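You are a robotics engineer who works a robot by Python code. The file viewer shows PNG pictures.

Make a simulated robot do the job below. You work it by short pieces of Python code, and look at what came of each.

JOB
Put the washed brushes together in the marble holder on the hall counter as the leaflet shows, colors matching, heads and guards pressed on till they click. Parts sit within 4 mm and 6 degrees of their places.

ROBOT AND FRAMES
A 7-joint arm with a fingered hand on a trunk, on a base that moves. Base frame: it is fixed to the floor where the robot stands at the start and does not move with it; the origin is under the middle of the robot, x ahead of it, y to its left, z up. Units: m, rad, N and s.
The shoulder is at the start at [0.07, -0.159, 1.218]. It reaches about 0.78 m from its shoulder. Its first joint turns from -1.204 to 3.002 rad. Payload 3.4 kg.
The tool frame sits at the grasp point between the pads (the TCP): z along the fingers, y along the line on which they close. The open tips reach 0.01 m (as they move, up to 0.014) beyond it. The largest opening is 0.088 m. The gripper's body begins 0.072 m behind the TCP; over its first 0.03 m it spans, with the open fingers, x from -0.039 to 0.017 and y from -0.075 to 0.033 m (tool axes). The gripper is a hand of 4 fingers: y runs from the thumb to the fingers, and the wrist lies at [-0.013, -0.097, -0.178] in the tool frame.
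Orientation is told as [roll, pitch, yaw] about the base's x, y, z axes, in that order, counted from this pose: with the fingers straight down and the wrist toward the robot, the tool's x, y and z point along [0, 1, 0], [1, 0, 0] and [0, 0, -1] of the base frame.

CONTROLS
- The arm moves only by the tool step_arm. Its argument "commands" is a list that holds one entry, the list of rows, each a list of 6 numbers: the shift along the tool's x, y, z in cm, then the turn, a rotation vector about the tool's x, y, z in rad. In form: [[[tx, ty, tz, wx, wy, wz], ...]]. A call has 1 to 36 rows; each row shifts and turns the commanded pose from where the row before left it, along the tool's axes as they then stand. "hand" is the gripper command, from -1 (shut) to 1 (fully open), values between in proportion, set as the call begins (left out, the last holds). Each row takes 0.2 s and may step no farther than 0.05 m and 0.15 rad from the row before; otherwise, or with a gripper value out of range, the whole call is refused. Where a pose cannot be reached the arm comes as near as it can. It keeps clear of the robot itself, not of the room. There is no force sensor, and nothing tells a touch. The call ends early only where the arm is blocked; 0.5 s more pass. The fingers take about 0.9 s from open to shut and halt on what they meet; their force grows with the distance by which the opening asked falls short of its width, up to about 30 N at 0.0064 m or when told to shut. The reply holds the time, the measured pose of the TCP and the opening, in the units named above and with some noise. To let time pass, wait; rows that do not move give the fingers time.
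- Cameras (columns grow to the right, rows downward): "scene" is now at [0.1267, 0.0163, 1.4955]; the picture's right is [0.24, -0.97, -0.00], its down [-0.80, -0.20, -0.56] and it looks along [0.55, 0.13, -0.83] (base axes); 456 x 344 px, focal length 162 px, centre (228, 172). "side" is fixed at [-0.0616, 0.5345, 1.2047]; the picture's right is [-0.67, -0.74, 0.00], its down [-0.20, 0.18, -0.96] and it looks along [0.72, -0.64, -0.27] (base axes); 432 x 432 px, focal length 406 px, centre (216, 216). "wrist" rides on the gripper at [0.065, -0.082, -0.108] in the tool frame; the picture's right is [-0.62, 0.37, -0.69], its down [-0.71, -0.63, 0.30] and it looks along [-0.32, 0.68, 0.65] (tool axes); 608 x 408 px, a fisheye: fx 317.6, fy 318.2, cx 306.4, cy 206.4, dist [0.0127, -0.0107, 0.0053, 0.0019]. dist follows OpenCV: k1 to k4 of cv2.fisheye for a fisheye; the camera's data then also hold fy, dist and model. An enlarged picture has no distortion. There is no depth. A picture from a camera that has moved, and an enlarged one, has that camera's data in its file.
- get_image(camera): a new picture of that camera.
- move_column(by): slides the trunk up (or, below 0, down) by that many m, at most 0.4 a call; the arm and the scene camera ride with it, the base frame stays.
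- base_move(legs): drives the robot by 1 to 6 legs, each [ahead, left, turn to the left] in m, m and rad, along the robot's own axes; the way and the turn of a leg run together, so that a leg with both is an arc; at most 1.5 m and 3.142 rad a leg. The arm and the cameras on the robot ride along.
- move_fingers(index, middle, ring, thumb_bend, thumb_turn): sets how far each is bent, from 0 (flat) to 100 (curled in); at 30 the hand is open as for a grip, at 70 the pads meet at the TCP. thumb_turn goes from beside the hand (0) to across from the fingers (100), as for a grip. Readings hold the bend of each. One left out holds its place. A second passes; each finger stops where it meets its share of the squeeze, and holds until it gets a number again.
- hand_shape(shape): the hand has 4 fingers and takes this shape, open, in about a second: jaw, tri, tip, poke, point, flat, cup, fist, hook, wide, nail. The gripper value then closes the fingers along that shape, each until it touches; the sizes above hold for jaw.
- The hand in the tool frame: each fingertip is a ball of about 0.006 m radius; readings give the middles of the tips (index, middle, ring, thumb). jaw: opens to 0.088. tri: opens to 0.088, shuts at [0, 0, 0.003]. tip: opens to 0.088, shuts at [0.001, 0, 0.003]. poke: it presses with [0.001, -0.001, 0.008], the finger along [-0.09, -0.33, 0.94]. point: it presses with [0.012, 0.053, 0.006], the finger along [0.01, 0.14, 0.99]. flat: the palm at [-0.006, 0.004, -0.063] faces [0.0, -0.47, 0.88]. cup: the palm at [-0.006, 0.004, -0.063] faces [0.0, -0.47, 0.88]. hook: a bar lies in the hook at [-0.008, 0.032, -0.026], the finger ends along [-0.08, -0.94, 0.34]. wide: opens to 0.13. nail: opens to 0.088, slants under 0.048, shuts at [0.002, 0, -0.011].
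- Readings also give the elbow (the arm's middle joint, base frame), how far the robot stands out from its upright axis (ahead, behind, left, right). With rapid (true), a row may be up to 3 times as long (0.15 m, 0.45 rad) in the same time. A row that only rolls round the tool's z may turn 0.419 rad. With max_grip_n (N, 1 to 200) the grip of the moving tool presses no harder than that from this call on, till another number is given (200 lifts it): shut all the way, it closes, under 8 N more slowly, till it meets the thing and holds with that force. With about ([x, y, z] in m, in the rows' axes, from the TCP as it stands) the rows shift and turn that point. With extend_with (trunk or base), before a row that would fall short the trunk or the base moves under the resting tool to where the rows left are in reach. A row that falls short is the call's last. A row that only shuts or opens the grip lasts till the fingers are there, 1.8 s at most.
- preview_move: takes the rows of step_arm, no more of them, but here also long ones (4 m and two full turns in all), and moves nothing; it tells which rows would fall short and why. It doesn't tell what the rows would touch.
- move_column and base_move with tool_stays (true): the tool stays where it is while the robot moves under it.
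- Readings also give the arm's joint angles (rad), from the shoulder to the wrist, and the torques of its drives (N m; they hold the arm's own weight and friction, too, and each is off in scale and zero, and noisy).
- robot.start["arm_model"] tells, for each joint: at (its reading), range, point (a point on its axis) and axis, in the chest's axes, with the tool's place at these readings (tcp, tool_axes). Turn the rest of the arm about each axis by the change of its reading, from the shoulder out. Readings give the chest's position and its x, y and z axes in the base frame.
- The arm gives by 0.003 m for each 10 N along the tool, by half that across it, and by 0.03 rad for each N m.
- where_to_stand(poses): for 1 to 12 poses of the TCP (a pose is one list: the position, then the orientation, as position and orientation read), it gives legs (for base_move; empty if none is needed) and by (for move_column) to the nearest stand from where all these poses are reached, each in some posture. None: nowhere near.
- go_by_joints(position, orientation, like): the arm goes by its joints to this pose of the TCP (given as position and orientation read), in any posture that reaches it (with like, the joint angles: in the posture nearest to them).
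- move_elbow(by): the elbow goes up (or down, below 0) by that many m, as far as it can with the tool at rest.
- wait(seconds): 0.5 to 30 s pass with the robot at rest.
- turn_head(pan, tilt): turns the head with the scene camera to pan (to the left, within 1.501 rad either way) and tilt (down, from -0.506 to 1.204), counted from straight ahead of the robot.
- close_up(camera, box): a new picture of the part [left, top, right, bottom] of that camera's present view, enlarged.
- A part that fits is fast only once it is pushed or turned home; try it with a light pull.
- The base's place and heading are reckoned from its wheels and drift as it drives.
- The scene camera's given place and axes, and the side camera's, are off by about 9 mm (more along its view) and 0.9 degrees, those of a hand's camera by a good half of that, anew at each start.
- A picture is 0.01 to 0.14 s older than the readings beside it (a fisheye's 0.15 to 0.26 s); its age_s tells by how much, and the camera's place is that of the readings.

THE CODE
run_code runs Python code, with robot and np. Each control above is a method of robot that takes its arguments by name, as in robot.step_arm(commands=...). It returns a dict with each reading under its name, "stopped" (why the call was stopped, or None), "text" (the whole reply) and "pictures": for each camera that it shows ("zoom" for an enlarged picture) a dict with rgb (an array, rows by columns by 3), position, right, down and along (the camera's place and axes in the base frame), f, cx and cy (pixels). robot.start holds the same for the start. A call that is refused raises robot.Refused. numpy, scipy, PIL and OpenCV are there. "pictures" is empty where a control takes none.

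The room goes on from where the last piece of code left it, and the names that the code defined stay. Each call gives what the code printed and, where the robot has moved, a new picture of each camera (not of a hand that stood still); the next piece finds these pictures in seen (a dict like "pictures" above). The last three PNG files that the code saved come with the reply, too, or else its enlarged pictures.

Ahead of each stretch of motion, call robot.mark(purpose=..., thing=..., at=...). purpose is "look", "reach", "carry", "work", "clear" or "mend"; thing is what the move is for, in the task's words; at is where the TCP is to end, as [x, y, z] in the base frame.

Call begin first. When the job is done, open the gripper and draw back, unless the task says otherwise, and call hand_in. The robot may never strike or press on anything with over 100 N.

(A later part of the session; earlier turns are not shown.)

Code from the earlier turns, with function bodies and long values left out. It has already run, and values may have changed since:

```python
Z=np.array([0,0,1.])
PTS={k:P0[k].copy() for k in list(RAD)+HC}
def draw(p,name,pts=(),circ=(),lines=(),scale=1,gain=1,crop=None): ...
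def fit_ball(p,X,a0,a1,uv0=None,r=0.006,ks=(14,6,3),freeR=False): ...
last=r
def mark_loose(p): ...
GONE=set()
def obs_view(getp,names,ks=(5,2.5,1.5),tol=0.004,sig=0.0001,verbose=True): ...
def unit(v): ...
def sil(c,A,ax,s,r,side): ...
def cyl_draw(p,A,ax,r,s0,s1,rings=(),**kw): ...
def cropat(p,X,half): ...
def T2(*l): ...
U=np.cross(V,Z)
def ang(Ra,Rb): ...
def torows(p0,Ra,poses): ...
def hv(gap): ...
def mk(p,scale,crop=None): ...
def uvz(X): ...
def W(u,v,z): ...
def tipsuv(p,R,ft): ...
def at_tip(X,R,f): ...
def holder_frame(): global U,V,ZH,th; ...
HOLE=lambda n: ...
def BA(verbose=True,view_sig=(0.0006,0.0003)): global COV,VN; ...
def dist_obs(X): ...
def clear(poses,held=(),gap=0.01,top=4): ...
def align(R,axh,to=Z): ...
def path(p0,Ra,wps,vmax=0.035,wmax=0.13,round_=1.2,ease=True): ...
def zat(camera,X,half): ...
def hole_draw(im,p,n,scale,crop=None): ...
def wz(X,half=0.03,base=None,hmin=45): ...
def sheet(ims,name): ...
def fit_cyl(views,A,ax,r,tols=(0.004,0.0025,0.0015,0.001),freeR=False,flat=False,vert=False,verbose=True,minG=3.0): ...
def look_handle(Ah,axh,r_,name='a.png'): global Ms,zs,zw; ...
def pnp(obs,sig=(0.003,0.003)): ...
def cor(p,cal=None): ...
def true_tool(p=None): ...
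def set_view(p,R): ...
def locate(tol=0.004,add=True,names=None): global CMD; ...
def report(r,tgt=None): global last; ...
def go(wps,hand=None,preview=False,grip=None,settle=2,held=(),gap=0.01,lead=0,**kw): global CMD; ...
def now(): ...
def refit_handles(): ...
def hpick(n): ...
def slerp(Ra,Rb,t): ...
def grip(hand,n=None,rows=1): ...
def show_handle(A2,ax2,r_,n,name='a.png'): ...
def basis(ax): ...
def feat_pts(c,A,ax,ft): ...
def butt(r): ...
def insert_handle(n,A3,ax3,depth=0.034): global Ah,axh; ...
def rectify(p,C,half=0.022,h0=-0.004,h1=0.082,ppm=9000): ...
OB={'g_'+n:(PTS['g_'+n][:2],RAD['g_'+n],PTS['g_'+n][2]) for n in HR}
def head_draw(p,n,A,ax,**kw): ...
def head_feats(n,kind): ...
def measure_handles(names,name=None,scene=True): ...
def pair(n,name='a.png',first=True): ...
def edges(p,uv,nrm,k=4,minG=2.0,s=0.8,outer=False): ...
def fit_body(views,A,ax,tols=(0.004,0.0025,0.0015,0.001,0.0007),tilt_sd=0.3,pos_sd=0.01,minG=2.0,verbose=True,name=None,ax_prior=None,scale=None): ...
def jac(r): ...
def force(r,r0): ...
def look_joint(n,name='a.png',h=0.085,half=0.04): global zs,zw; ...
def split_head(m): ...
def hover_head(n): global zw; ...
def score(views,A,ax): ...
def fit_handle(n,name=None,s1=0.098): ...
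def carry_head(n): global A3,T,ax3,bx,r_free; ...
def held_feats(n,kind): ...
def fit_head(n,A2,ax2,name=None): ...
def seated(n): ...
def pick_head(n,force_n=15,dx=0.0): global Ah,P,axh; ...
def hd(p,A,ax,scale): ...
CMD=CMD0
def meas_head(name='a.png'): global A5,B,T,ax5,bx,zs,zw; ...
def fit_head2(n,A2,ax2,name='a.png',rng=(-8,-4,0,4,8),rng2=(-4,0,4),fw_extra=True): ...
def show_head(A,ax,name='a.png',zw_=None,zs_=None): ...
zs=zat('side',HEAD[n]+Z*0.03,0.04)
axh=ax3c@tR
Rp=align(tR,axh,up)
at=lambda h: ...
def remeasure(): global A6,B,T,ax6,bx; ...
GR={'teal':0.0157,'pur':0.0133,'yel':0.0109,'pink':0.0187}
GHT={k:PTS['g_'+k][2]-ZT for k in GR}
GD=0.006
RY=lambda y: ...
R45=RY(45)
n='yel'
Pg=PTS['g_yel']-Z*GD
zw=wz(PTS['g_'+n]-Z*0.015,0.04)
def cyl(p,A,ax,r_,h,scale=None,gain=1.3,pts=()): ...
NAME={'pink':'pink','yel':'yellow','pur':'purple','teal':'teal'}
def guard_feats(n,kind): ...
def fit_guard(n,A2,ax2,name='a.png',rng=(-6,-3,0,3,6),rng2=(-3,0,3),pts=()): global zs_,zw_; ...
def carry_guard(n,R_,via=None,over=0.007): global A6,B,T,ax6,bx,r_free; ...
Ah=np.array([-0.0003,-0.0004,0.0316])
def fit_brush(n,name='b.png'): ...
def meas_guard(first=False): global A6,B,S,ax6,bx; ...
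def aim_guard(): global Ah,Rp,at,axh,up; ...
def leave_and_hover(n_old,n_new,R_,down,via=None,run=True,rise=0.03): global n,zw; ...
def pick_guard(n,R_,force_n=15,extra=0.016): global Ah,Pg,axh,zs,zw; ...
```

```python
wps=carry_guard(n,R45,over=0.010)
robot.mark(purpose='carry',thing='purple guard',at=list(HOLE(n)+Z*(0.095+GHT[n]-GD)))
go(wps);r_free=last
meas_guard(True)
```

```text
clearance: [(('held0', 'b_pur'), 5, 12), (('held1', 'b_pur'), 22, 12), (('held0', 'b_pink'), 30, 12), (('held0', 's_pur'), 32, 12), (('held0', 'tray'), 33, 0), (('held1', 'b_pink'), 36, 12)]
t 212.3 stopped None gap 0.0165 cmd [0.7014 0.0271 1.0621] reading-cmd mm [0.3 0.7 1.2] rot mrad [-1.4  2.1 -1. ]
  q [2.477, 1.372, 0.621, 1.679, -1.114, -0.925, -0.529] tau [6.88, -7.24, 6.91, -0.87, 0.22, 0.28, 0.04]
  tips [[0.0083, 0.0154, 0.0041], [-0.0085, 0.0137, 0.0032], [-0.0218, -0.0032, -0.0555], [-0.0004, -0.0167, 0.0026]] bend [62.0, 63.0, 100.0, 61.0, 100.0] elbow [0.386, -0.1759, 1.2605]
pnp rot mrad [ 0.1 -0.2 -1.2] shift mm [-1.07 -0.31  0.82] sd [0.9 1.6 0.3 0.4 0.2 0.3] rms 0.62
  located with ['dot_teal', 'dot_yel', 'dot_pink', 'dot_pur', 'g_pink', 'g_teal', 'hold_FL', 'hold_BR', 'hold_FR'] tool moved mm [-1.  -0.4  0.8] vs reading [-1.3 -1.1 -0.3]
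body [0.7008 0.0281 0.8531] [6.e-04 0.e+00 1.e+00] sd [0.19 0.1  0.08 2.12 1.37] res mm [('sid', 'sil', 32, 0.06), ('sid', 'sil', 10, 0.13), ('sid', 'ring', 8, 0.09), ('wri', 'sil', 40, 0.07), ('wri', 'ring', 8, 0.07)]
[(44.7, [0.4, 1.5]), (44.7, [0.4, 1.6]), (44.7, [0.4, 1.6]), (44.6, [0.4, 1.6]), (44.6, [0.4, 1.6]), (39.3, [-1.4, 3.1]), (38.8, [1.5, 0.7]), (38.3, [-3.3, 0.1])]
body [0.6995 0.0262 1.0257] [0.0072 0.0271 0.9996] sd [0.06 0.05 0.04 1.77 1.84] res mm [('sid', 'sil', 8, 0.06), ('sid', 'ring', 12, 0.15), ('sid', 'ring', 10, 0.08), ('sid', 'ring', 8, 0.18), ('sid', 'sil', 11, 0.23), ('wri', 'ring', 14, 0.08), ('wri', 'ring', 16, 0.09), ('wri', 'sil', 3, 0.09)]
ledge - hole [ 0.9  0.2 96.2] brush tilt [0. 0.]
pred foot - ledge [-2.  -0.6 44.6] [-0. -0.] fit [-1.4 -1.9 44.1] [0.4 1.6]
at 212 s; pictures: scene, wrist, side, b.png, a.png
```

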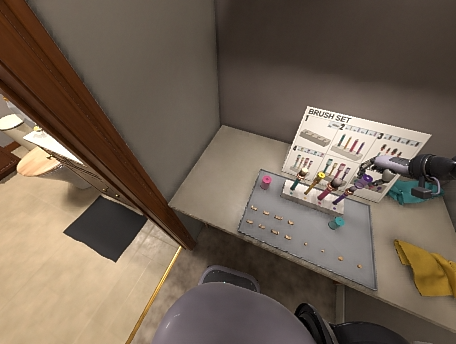

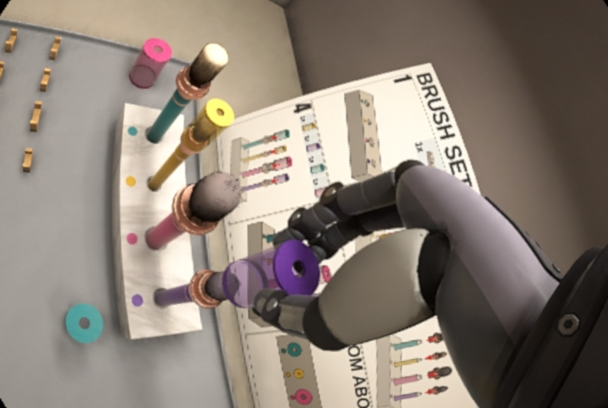

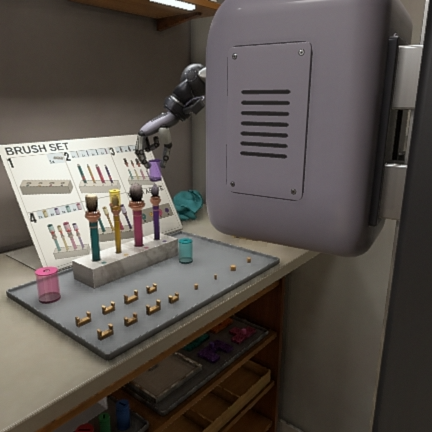

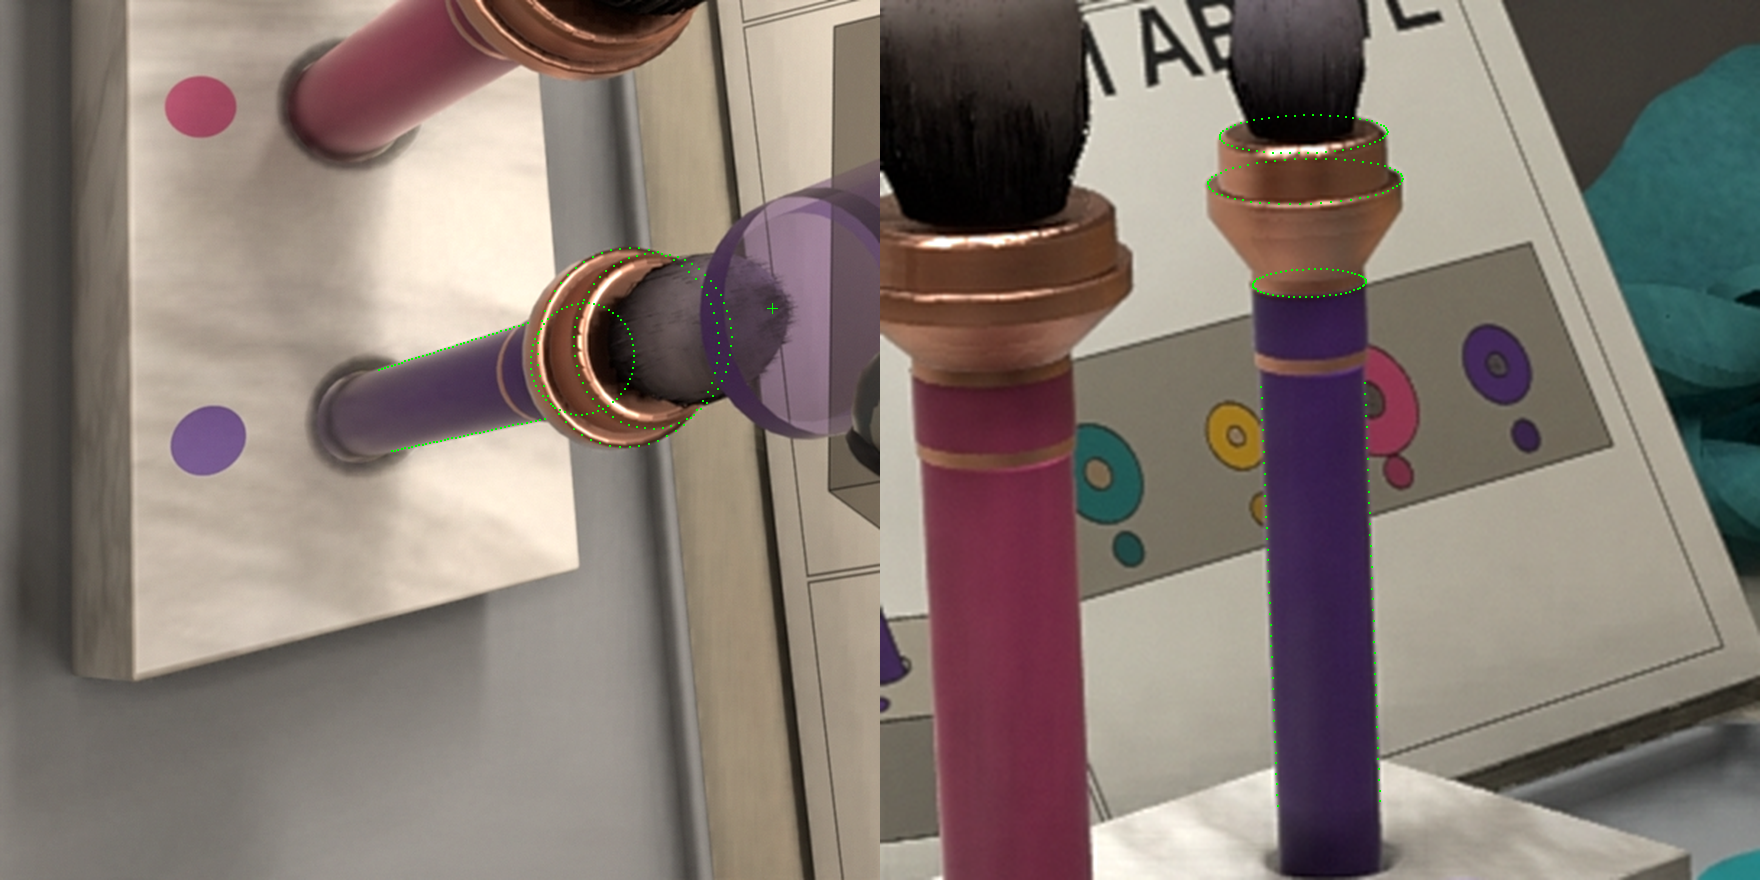

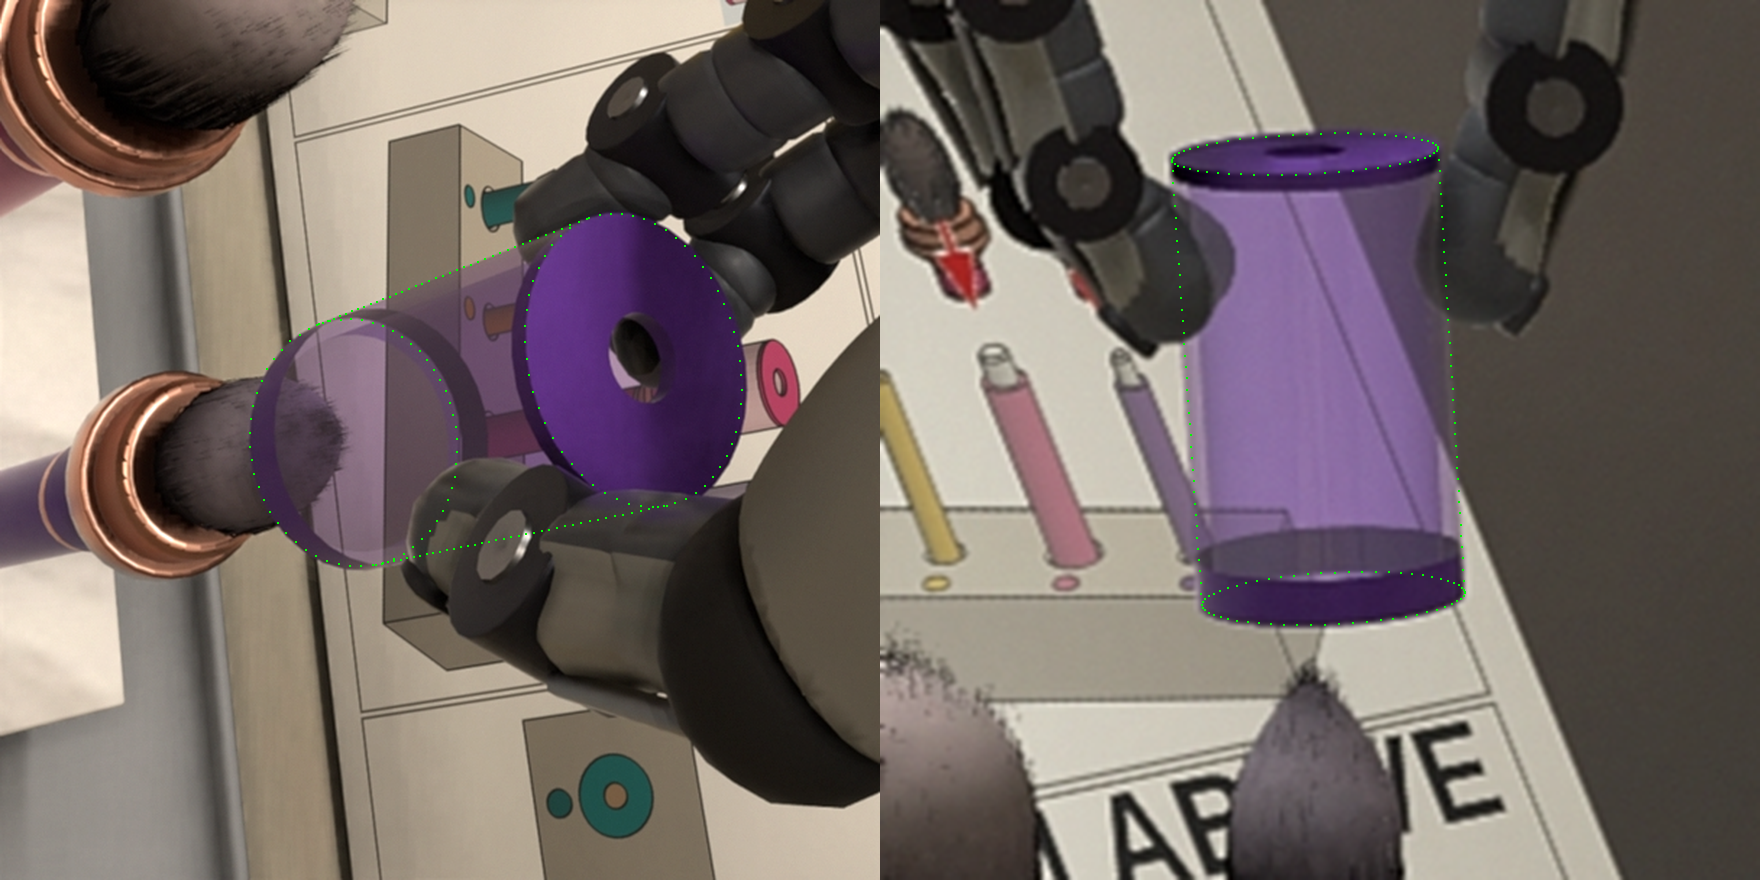

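```python
aim_guard()
robot.mark(purpose='work',thing='purple guard',at=list(at(-0.004)))
go([(at(0.036),Rp,0.005),(at(0.014),Rp,0.007),(at(0.0085),Rp,0.003)],round_=0.4,wmax=0.04)
force(last,r_free);meas_guard()
```

```text
t 214.6 stopped None gap 0.0165 cmd [0.7015 0.0275 1.0273] reading-cmd mm [0.5 0.8 1.6] rot mrad [-1.4 -2.8  1.5]
  q [2.398, 1.379, 0.593, 1.677, -1.082, -0.81, -0.593] tau [6.43, -7.4, 6.91, -0.93, 0.26, 0.27, 0.03]
  tips [[0.0082, 0.0137, 0.0042], [-0.0085, 0.0137, 0.0032], [-0.0218, -0.0032, -0.0555], [-0.0005, -0.0172, 0.0017]] bend [62.0, 63.0, 100.0, 61.0, 100.0] elbow [0.384, -0.1749, 1.254]
  force on hand (N) [-0.  -0.2  0.3]
pnp rot mrad [-2.2 -2.4  0.3] shift mm [0.67 0.1  0.03] sd [0.8 1.6 0.3 0.4 0.2 0.2] rms 0.56
  located with ['dot_teal', 'dot_yel', 'dot_pink', 'dot_pur', 'g_pink', 'g_teal', 'hold_FL', 'hold_BR', 'hold_FR'] tool moved mm [ 0.9 -0.1  0.2] vs reading [ 0.4 -0.9 -1.3]
body [0.7008 0.028  0.8531] [2.e-03 1.e-04 1.e+00] sd [0.19 0.1  0.08 2.11 1.33] res mm [('sid', 'sil', 32, 0.06), ('sid', 'sil', 10, 0.07), ('sid', 'ring', 8, 0.08), ('wri', 'sil', 40, 0.08), ('wri', 'ring', 8, 0.04)]
[(42.9, [0.2, 0.1]), (42.9, [0.2, 0.1]), (42.9, [0.2, 0.1]), (42.9, [0.2, 0.1]), (42.9, [0.2, 0.1]), (42.9, [0.2, 0.1]), (42.9, [0.2, 0.1]), (42.8, [0.3, 0.0])]
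body [0.7019 0.0277 0.9906] [0.0016 0.0014 1.    ] sd [0.07 0.05 0.05 1.94 1.86] res mm [('sid', 'sil', 8, 0.11), ('sid', 'ring', 10, 0.26), ('sid', 'ring', 10, 0.05), ('sid', 'ring', 8, 0.22), ('sid', 'sil', 11, 0.2), ('wri', 'ring', 11, 0.2), ('wri', 'ring', 16, 0.07), ('wri', 'sil', 3, 0.01)]
ledge - hole [ 1.1  0.2 96.2] brush tilt [0.1 0. ]
pred foot - ledge [ 0.9 -0.2  8.7] [-0.1  0.1] fit [ 0.9 -0.4  9. ] [0.1 0.1]
at 215 s; pictures: scene, wrist, side, b.png, a.png
```

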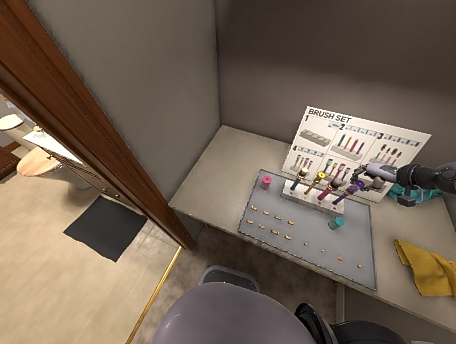

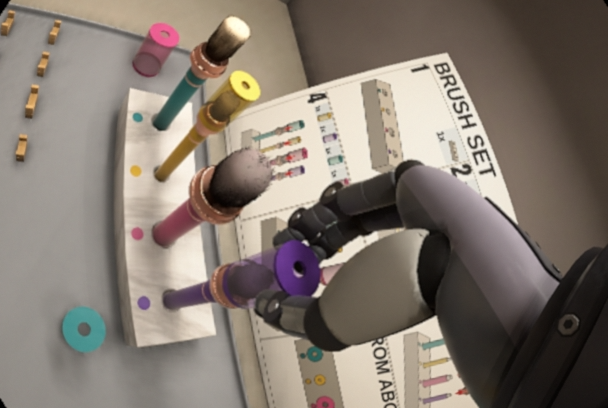

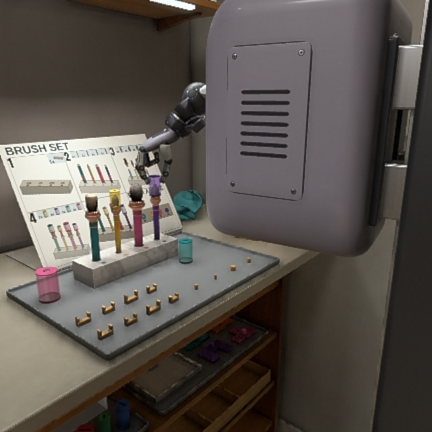

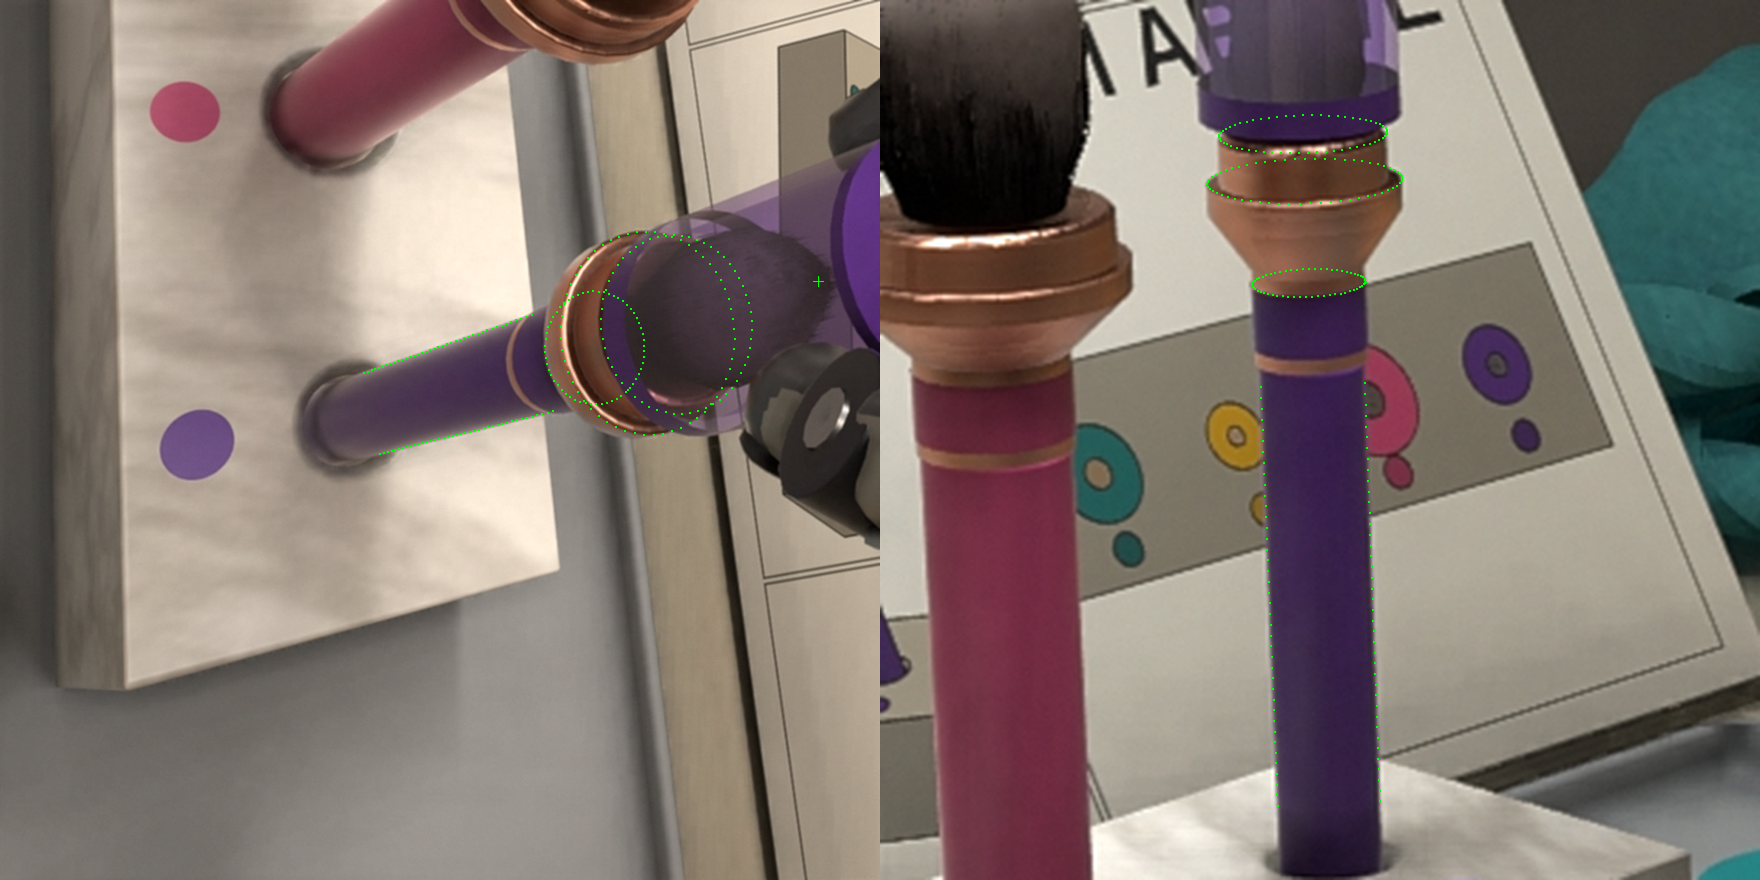

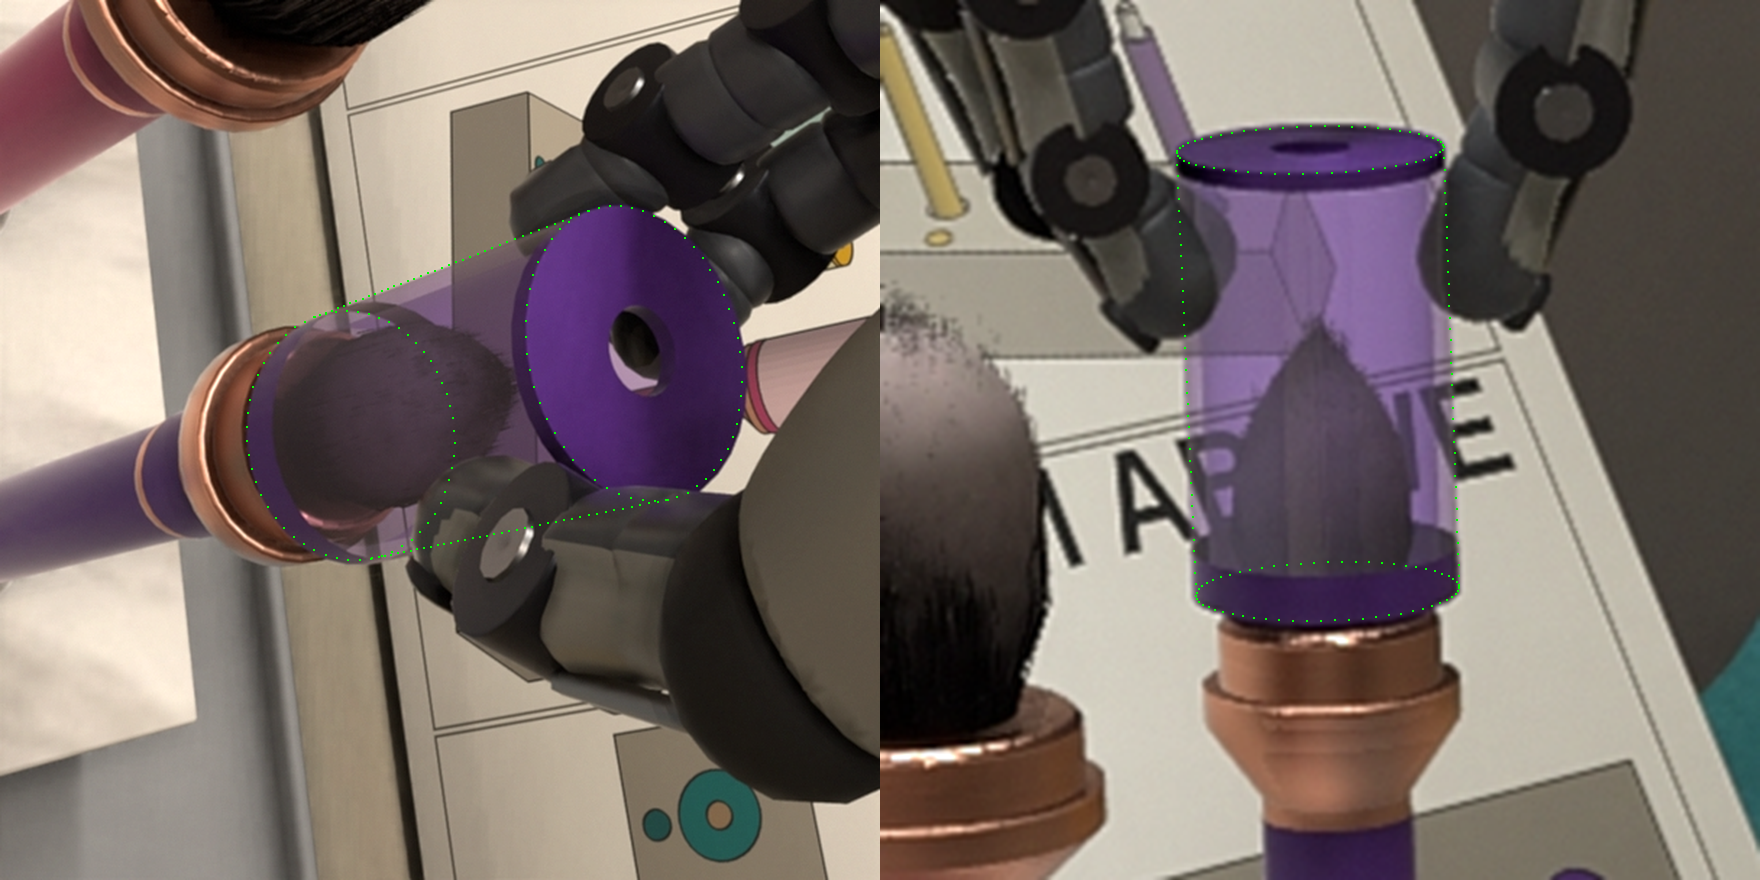

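```python
aim_guard()
go([(at(0.0078),Rp,0.0015),(at(-0.0055),Rp,0.002)],round_=0.3,ease=False)
force(last,r_free);look_joint(n,h=0.113,half=0.042)
```

```text
t 217.0 stopped None gap 0.0170 cmd [0.7014 0.0277 1.013 ] reading-cmd mm [0.3 0.9 5.4] rot mrad [-2.5 -7.5  0.2]
  q [2.374, 1.375, 0.585, 1.677, -1.073, -0.771, -0.611] tau [3.46, -5.64, 3.07, -0.32, -0.26, -0.53, 0.01]
  tips [[0.0079, 0.0145, 0.0025], [-0.0085, 0.0137, 0.0032], [-0.0218, -0.0032, -0.0555], [-0.0005, -0.0172, 0.0017]] bend [62.0, 63.0, 100.0, 61.0, 100.0] elbow [0.3899, -0.174, 1.2489]
  force on hand (N) [0.6 0.2 8.9]
at 217 s; pictures: scene, wrist, side, a.png
```

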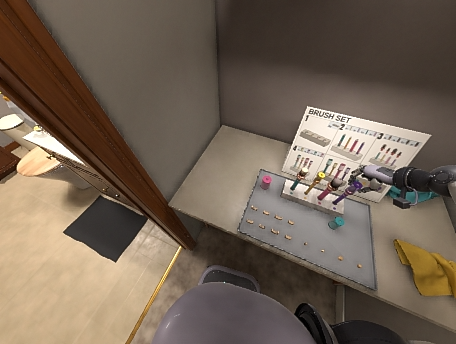

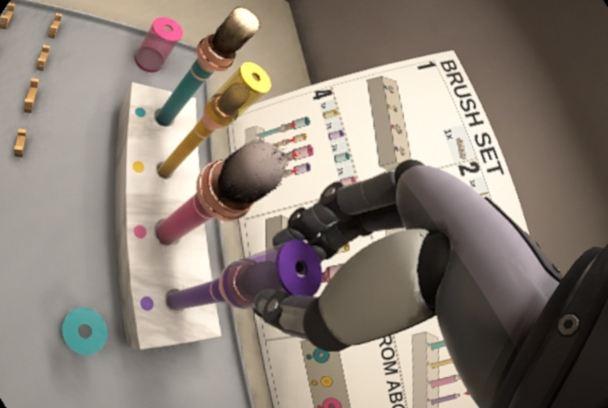

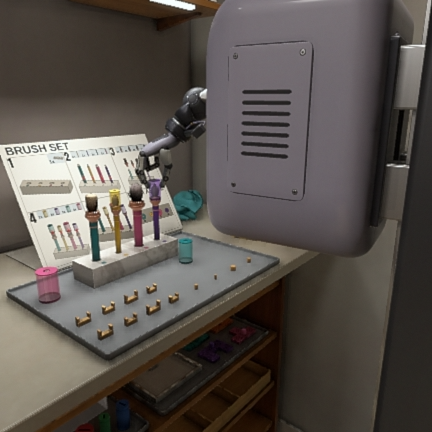

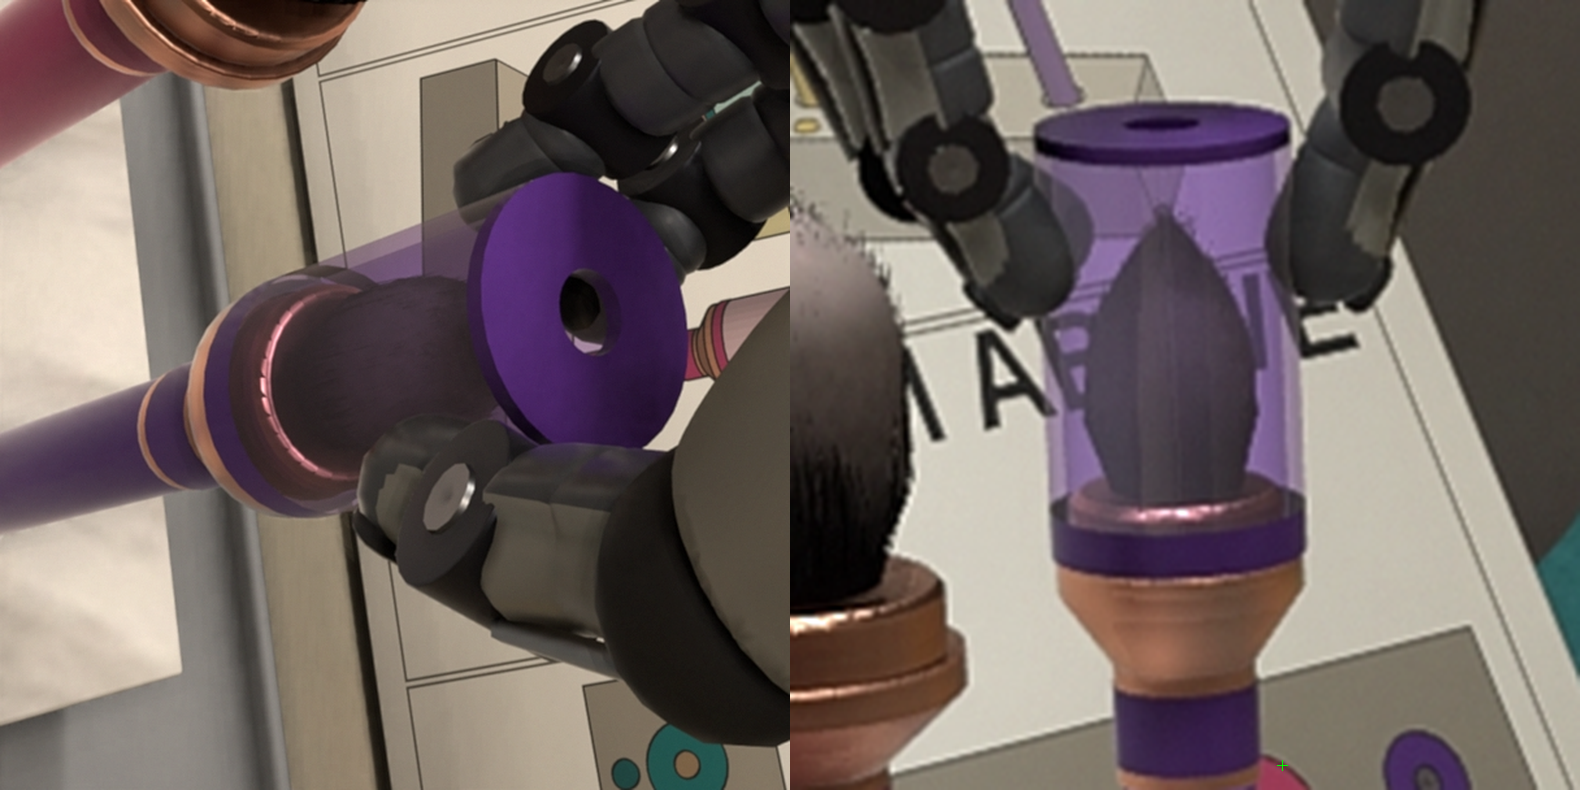

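```python
go([(at(0.004),Rp,0.004)])
force(last,r_free);look_joint(n,h=0.113,half=0.042)
R60=RY(60)
w=leave_and_hover('pur','teal',R60,0.0035,run=False)
clear(path(CMD[0],CMD[1],w)[4:],gap=0.04,top=6)
ob=OB.pop('g_teal');clear([(PTS['g_teal']+Z*(h-GD),R60) for h in (0,0.02,0.04,0.08,0.11)],gap=0.047,top=6);OB['g_teal']=ob
```

```text
t 218.5 stopped None gap 0.0170 cmd [0.7015 0.0277 1.0225] reading-cmd mm [1.1 0.1 1.2] rot mrad [-2.5  0.9  0.3]
  q [2.395, 1.382, 0.585, 1.684, -1.084, -0.796, -0.595] tau [6.39, -7.73, 7.08, -1.17, 0.32, 0.31, 0.01]
  tips [[0.0071, 0.0148, 0.0039], [-0.0085, 0.0137, 0.0032], [-0.0218, -0.0032, -0.0555], [-0.0005, -0.0172, 0.0017]] bend [62.0, 63.0, 100.0, 61.0, 100.0] elbow [0.386, -0.176, 1.2509]
  force on hand (N) [-0.  -0.2 -0.3]
clearance: [(('t_tip', 'G_pur'), 5, 0), (('i_tip', 'G_pur'), 8, 0), (('m_tip', 'G_pur'), 9, 0), (('t_tip', 'b_pur'), 9, 0), (('t_ip', 'G_pur'), 11, 0), (('i_tip', 'b_pur'), 13, 0), (('i_dip', 'G_pur'), 13, 0), (('m_tip', 'b_pur'), 13, 0)]
clearance: [(('r_mcp', 'G_pur'), 18, 5), (('m_tip', 'G_pur'), 19, 0), (('r_mcp', 's_pur'), 19, 6), (('t_tip', 'g_teal'), 19, 7), (('i_tip', 'g_teal'), 20, 7), (('m_tip', 'g_teal'), 20, 7)]
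clearance: [(('m_dip', 'holder'), 12, 0), (('m_tip', 'holder'), 14, 0), (('r_mcp', 'G_pur'), 18, 0), (('r_mcp', 's_pur'), 19, 0), (('r_mcp', 'b_pur'), 22, 0), (('m_pip', 'holder'), 24, 0)]
at 219 s; pictures: scene, wrist, side, a.png
```

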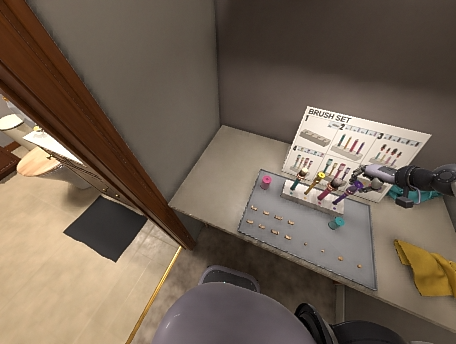

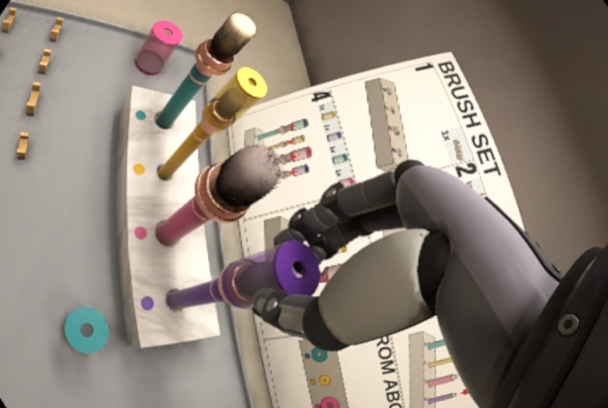

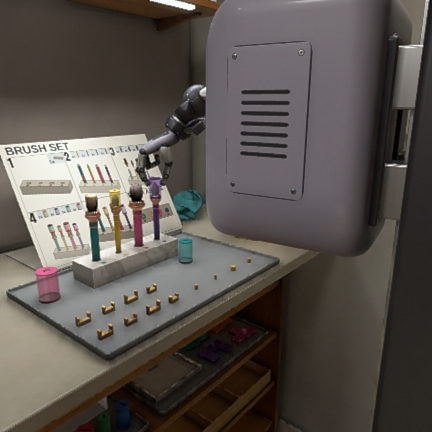

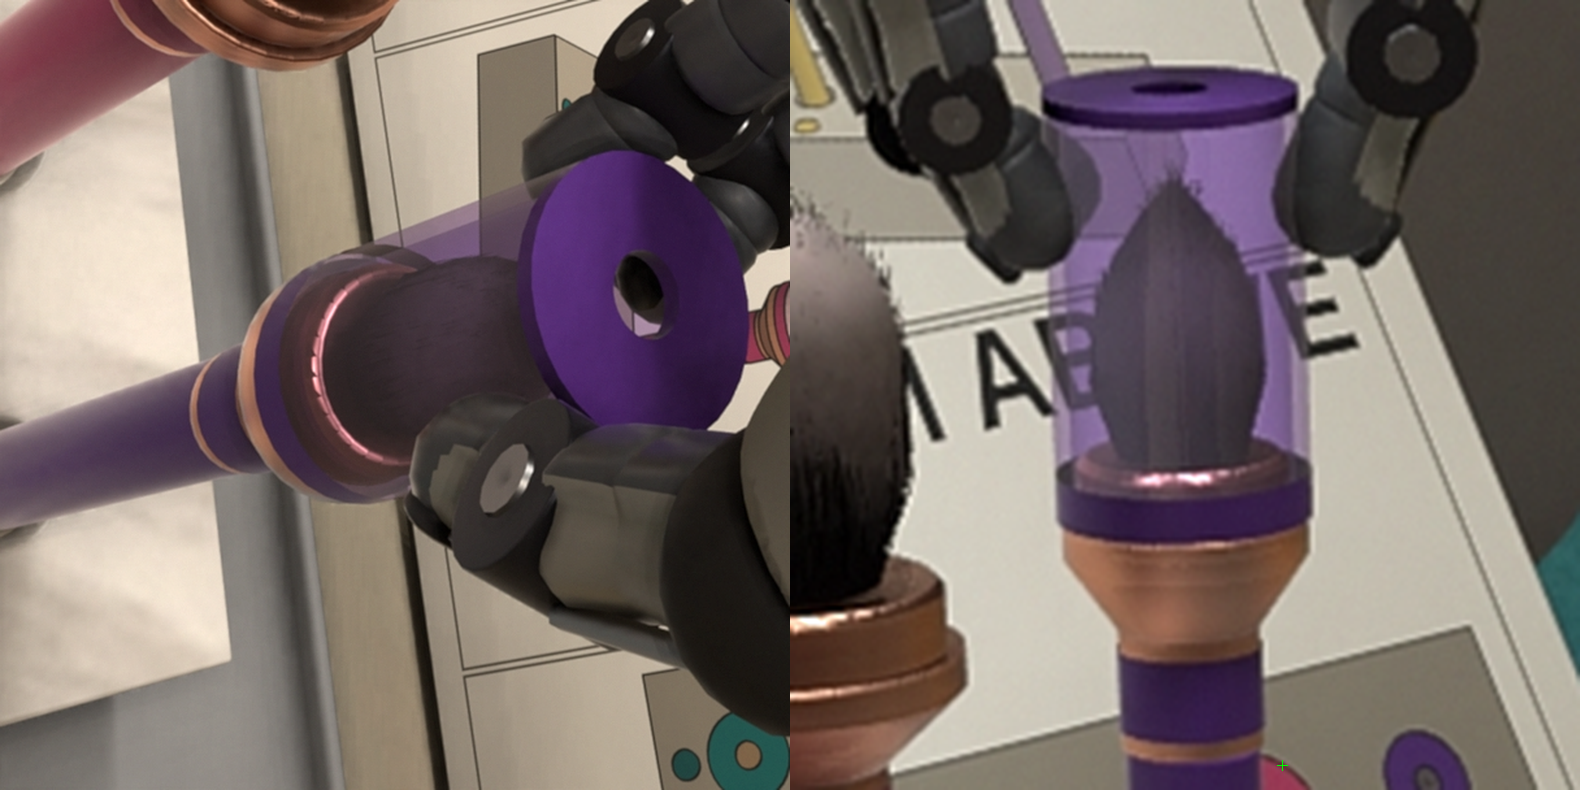

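```python
leave_and_hover('pur','teal',R60,0.0032)
```

```text
clearance: [(('t_tip', 'G_pur'), 5, 0), (('i_tip', 'G_pur'), 8, 0), (('m_tip', 'G_pur'), 9, 0), (('t_tip', 'b_pur'), 10, 0), (('t_ip', 'G_pur'), 11, 0), (('i_tip', 'b_pur'), 13, 0), (('i_dip', 'G_pur'), 13, 0), (('m_tip', 'b_pur'), 13, 0)]
t 219.6 stopped None gap 0.0167 cmd [0.7015 0.0277 1.0193] reading-cmd mm [-0.3  1.3  0.2] rot mrad [-1.8  0.5  1.8]
  q [2.388, 1.379, 0.581, 1.684, -1.082, -0.785, -0.599] tau [6.38, -7.67, 6.93, -1.21, 0.37, 0.35, 0.01]
  tips [[0.0062, 0.0148, 0.0042], [-0.0085, 0.0137, 0.0032], [-0.0218, -0.0032, -0.0555], [-0.0003, -0.0176, 0.0034]] bend [61.0, 63.0, 100.0, 61.0, 100.0] elbow [0.3865, -0.1748, 1.2524]
t 221.1 stopped None gap 0.0395 cmd [0.7015 0.0277 1.0193] reading-cmd mm [-0.   1.   0.3] rot mrad [-1.3  0.5  1.6]
  q [2.386, 1.379, 0.581, 1.682, -1.08, -0.785, -0.6] tau [6.64, -7.01, 6.86, -0.97, 0.26, 0.27, 0.03]
  tips [[0.0085, 0.0264, 0.0038], [-0.0085, 0.0262, 0.0038], [-0.0212, -0.0059, -0.0468], [-0.0001, -0.0268, 0.0032]] bend [51.0, 51.0, 95.0, 52.0, 100.0] elbow [0.3865, -0.1748, 1.2524]
t 224.0 stopped None gap 0.0396 cmd [6.271e-01 4.000e-04 9.205e-01] reading-cmd mm [0.3 1.1 0.1] rot mrad [2.7 2.1 2. ]
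  q [2.477, 1.606, 0.311, 1.766, -1.091, -0.799, -1.025] tau [4.3, -7.67, 6.26, -0.09, 0.29, 0.16, -0.01]
  tips [[0.0085, 0.0264, 0.0038], [-0.0085, 0.0262, 0.0038], [-0.0212, -0.0059, -0.0468], [-0.0001, -0.0268, 0.0032]] bend [51.0, 52.0, 95.0, 52.0, 100.0] elbow [0.3484, -0.1987, 1.1991]
pnp rot mrad [1.4 0.2 2.9] shift mm [-0.94  0.02  0.14] sd [0.8 1.8 0.8 0.4 0.1 0.4] rms 0.66
  located with ['dot_teal', 'dot_yel', 'dot_pur', 'g_pink', 'hold_FL'] tool moved mm [-1.1  0.4  0.2] vs reading [-1.4 -0.7  0.1]
at 224 s; pictures: scene, wrist, side, a.png
```

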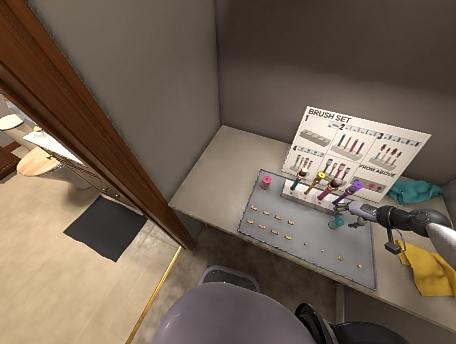

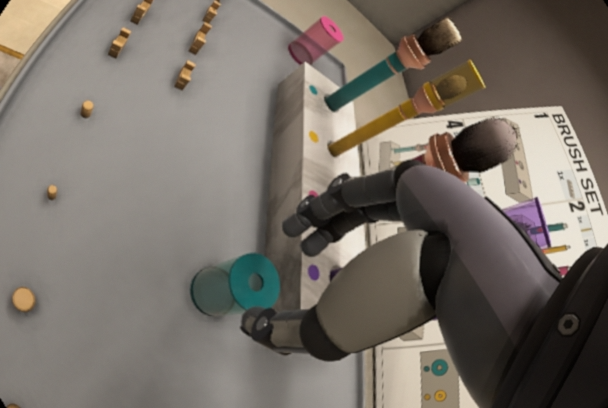

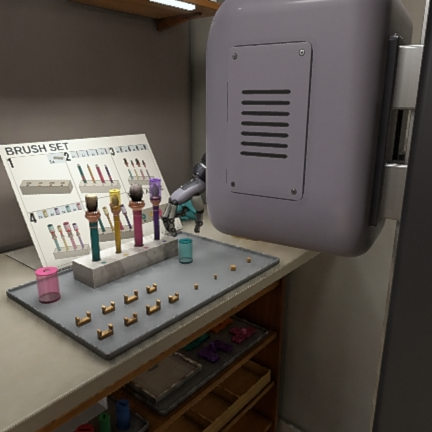

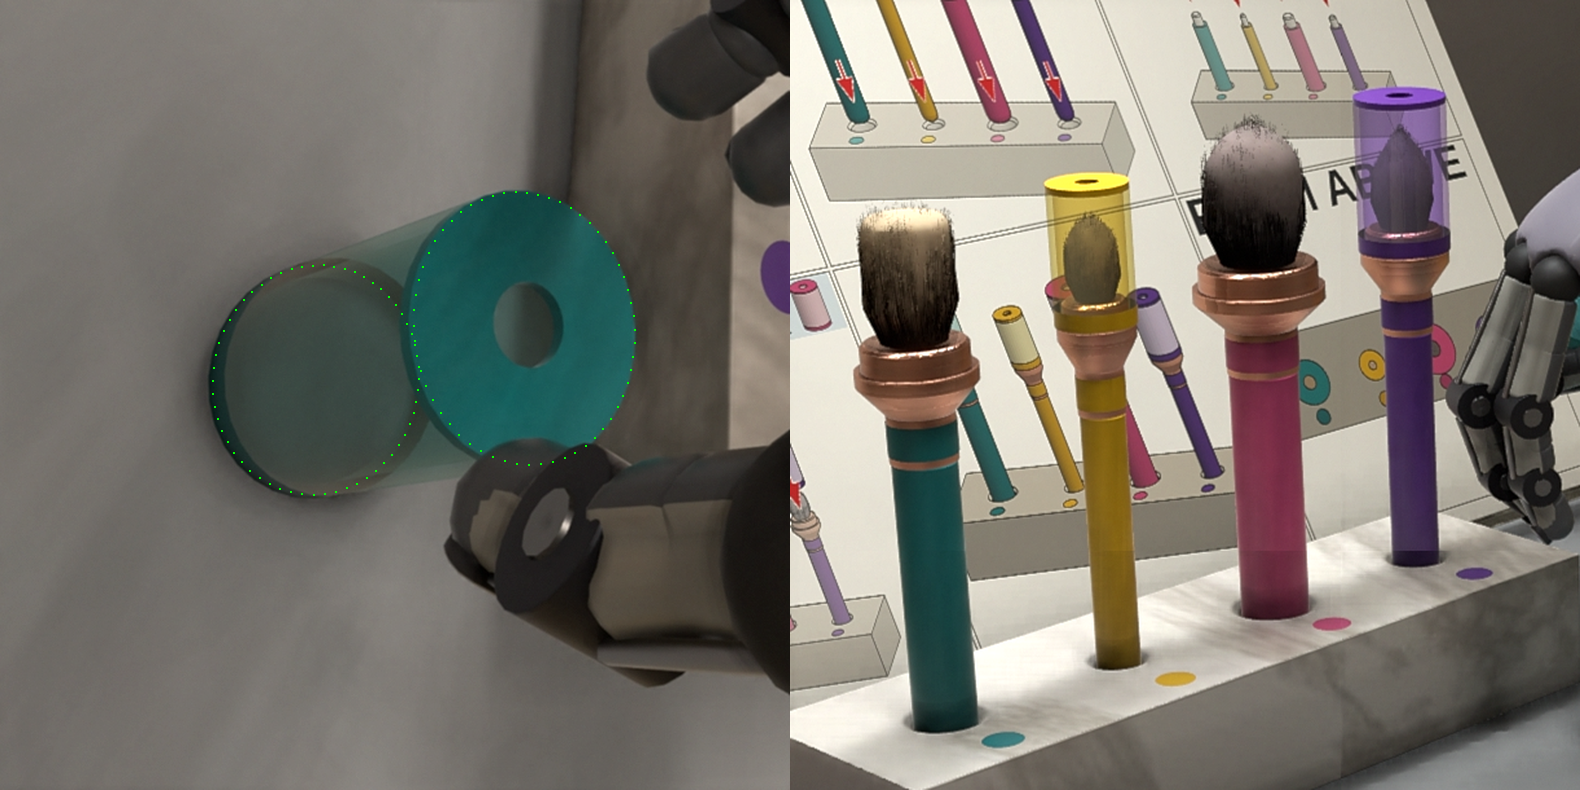

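```python
pick_guard(n,R60)
via=[(HOLE('pink')-U*0.085+Z*0.185,RY(52))]
wps=carry_guard(n,R45,via=via,over=0.008);go(wps,preview=True)
```

```text
t 226.1 stopped None gap 0.0481 cmd [0.6273 0.001  0.8885] reading-cmd mm [ 1.2  0.8 -0.1] rot mrad [0.3 3.4 2.1]
  q [2.302, 1.442, 0.276, 1.709, -0.812, -0.609, -1.237] tau [5.06, -6.82, 6.07, -0.65, 0.37, 0.11, -0.02]
  tips [[0.0075, 0.0299, 0.0043], [-0.0071, 0.0304, 0.0041], [-0.0212, -0.0059, -0.0468], [0.0004, -0.0311, 0.0028]] bend [48.0, 48.0, 95.0, 48.0, 100.0] elbow [0.3754, -0.1837, 1.2257]
t 228.0 stopped None gap 0.0220 cmd [0.6273 0.001  0.8885] reading-cmd mm [ 0.8  0.7 -0.4] rot mrad [0.4 3.9 1.9]
  q [2.3, 1.442, 0.276, 1.709, -0.812, -0.609, -1.237] tau [5.47, -7.02, 5.95, -0.47, 0.3, 0.03, 0.04]
  tips [[0.0077, 0.0156, 0.0039], [-0.0072, 0.0158, 0.0023], [-0.0205, -0.0059, -0.0512], [-0.0014, -0.0212, 0.002]] bend [60.0, 61.0, 99.0, 59.0, 100.0] elbow [0.3754, -0.1837, 1.2257]
pnp rot mrad [ 1.  -0.4  1.8] shift mm [ 0.51 -0.53 -0.67] sd [1.1 1.9 1.1 0.6 0.4 0.5] rms 1.15
  located with ['dot_teal', 'dot_yel', 'g_pink', 'hold_FL'] tool moved mm [ 0.5 -0.3 -0.6] vs reading [-0.4 -1.  -0.1]
in hand [ 0.0005 -0.0006  0.0441]
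clearance: [(('held0', 'b_teal'), 0, 15), (('held1', 'b_teal'), 15, 15), (('r_mcp', 'G_pur'), 18, 0), (('r_mcp', 's_pur'), 18, 0), (('r_mcp', 'b_pur'), 22, 0), (('r_pip', 'G_pur'), 24, 2)]
clearance: [(('r_mcp', 'G_pur'), 18, 0), (('r_mcp', 's_pur'), 18, 0), (('m_dip', 'holder'), 21, 0), (('r_mcp', 'b_pur'), 22, 0)]
20 every row is in reach
at 228 s; pictures: scene, wrist, side, a.png
```

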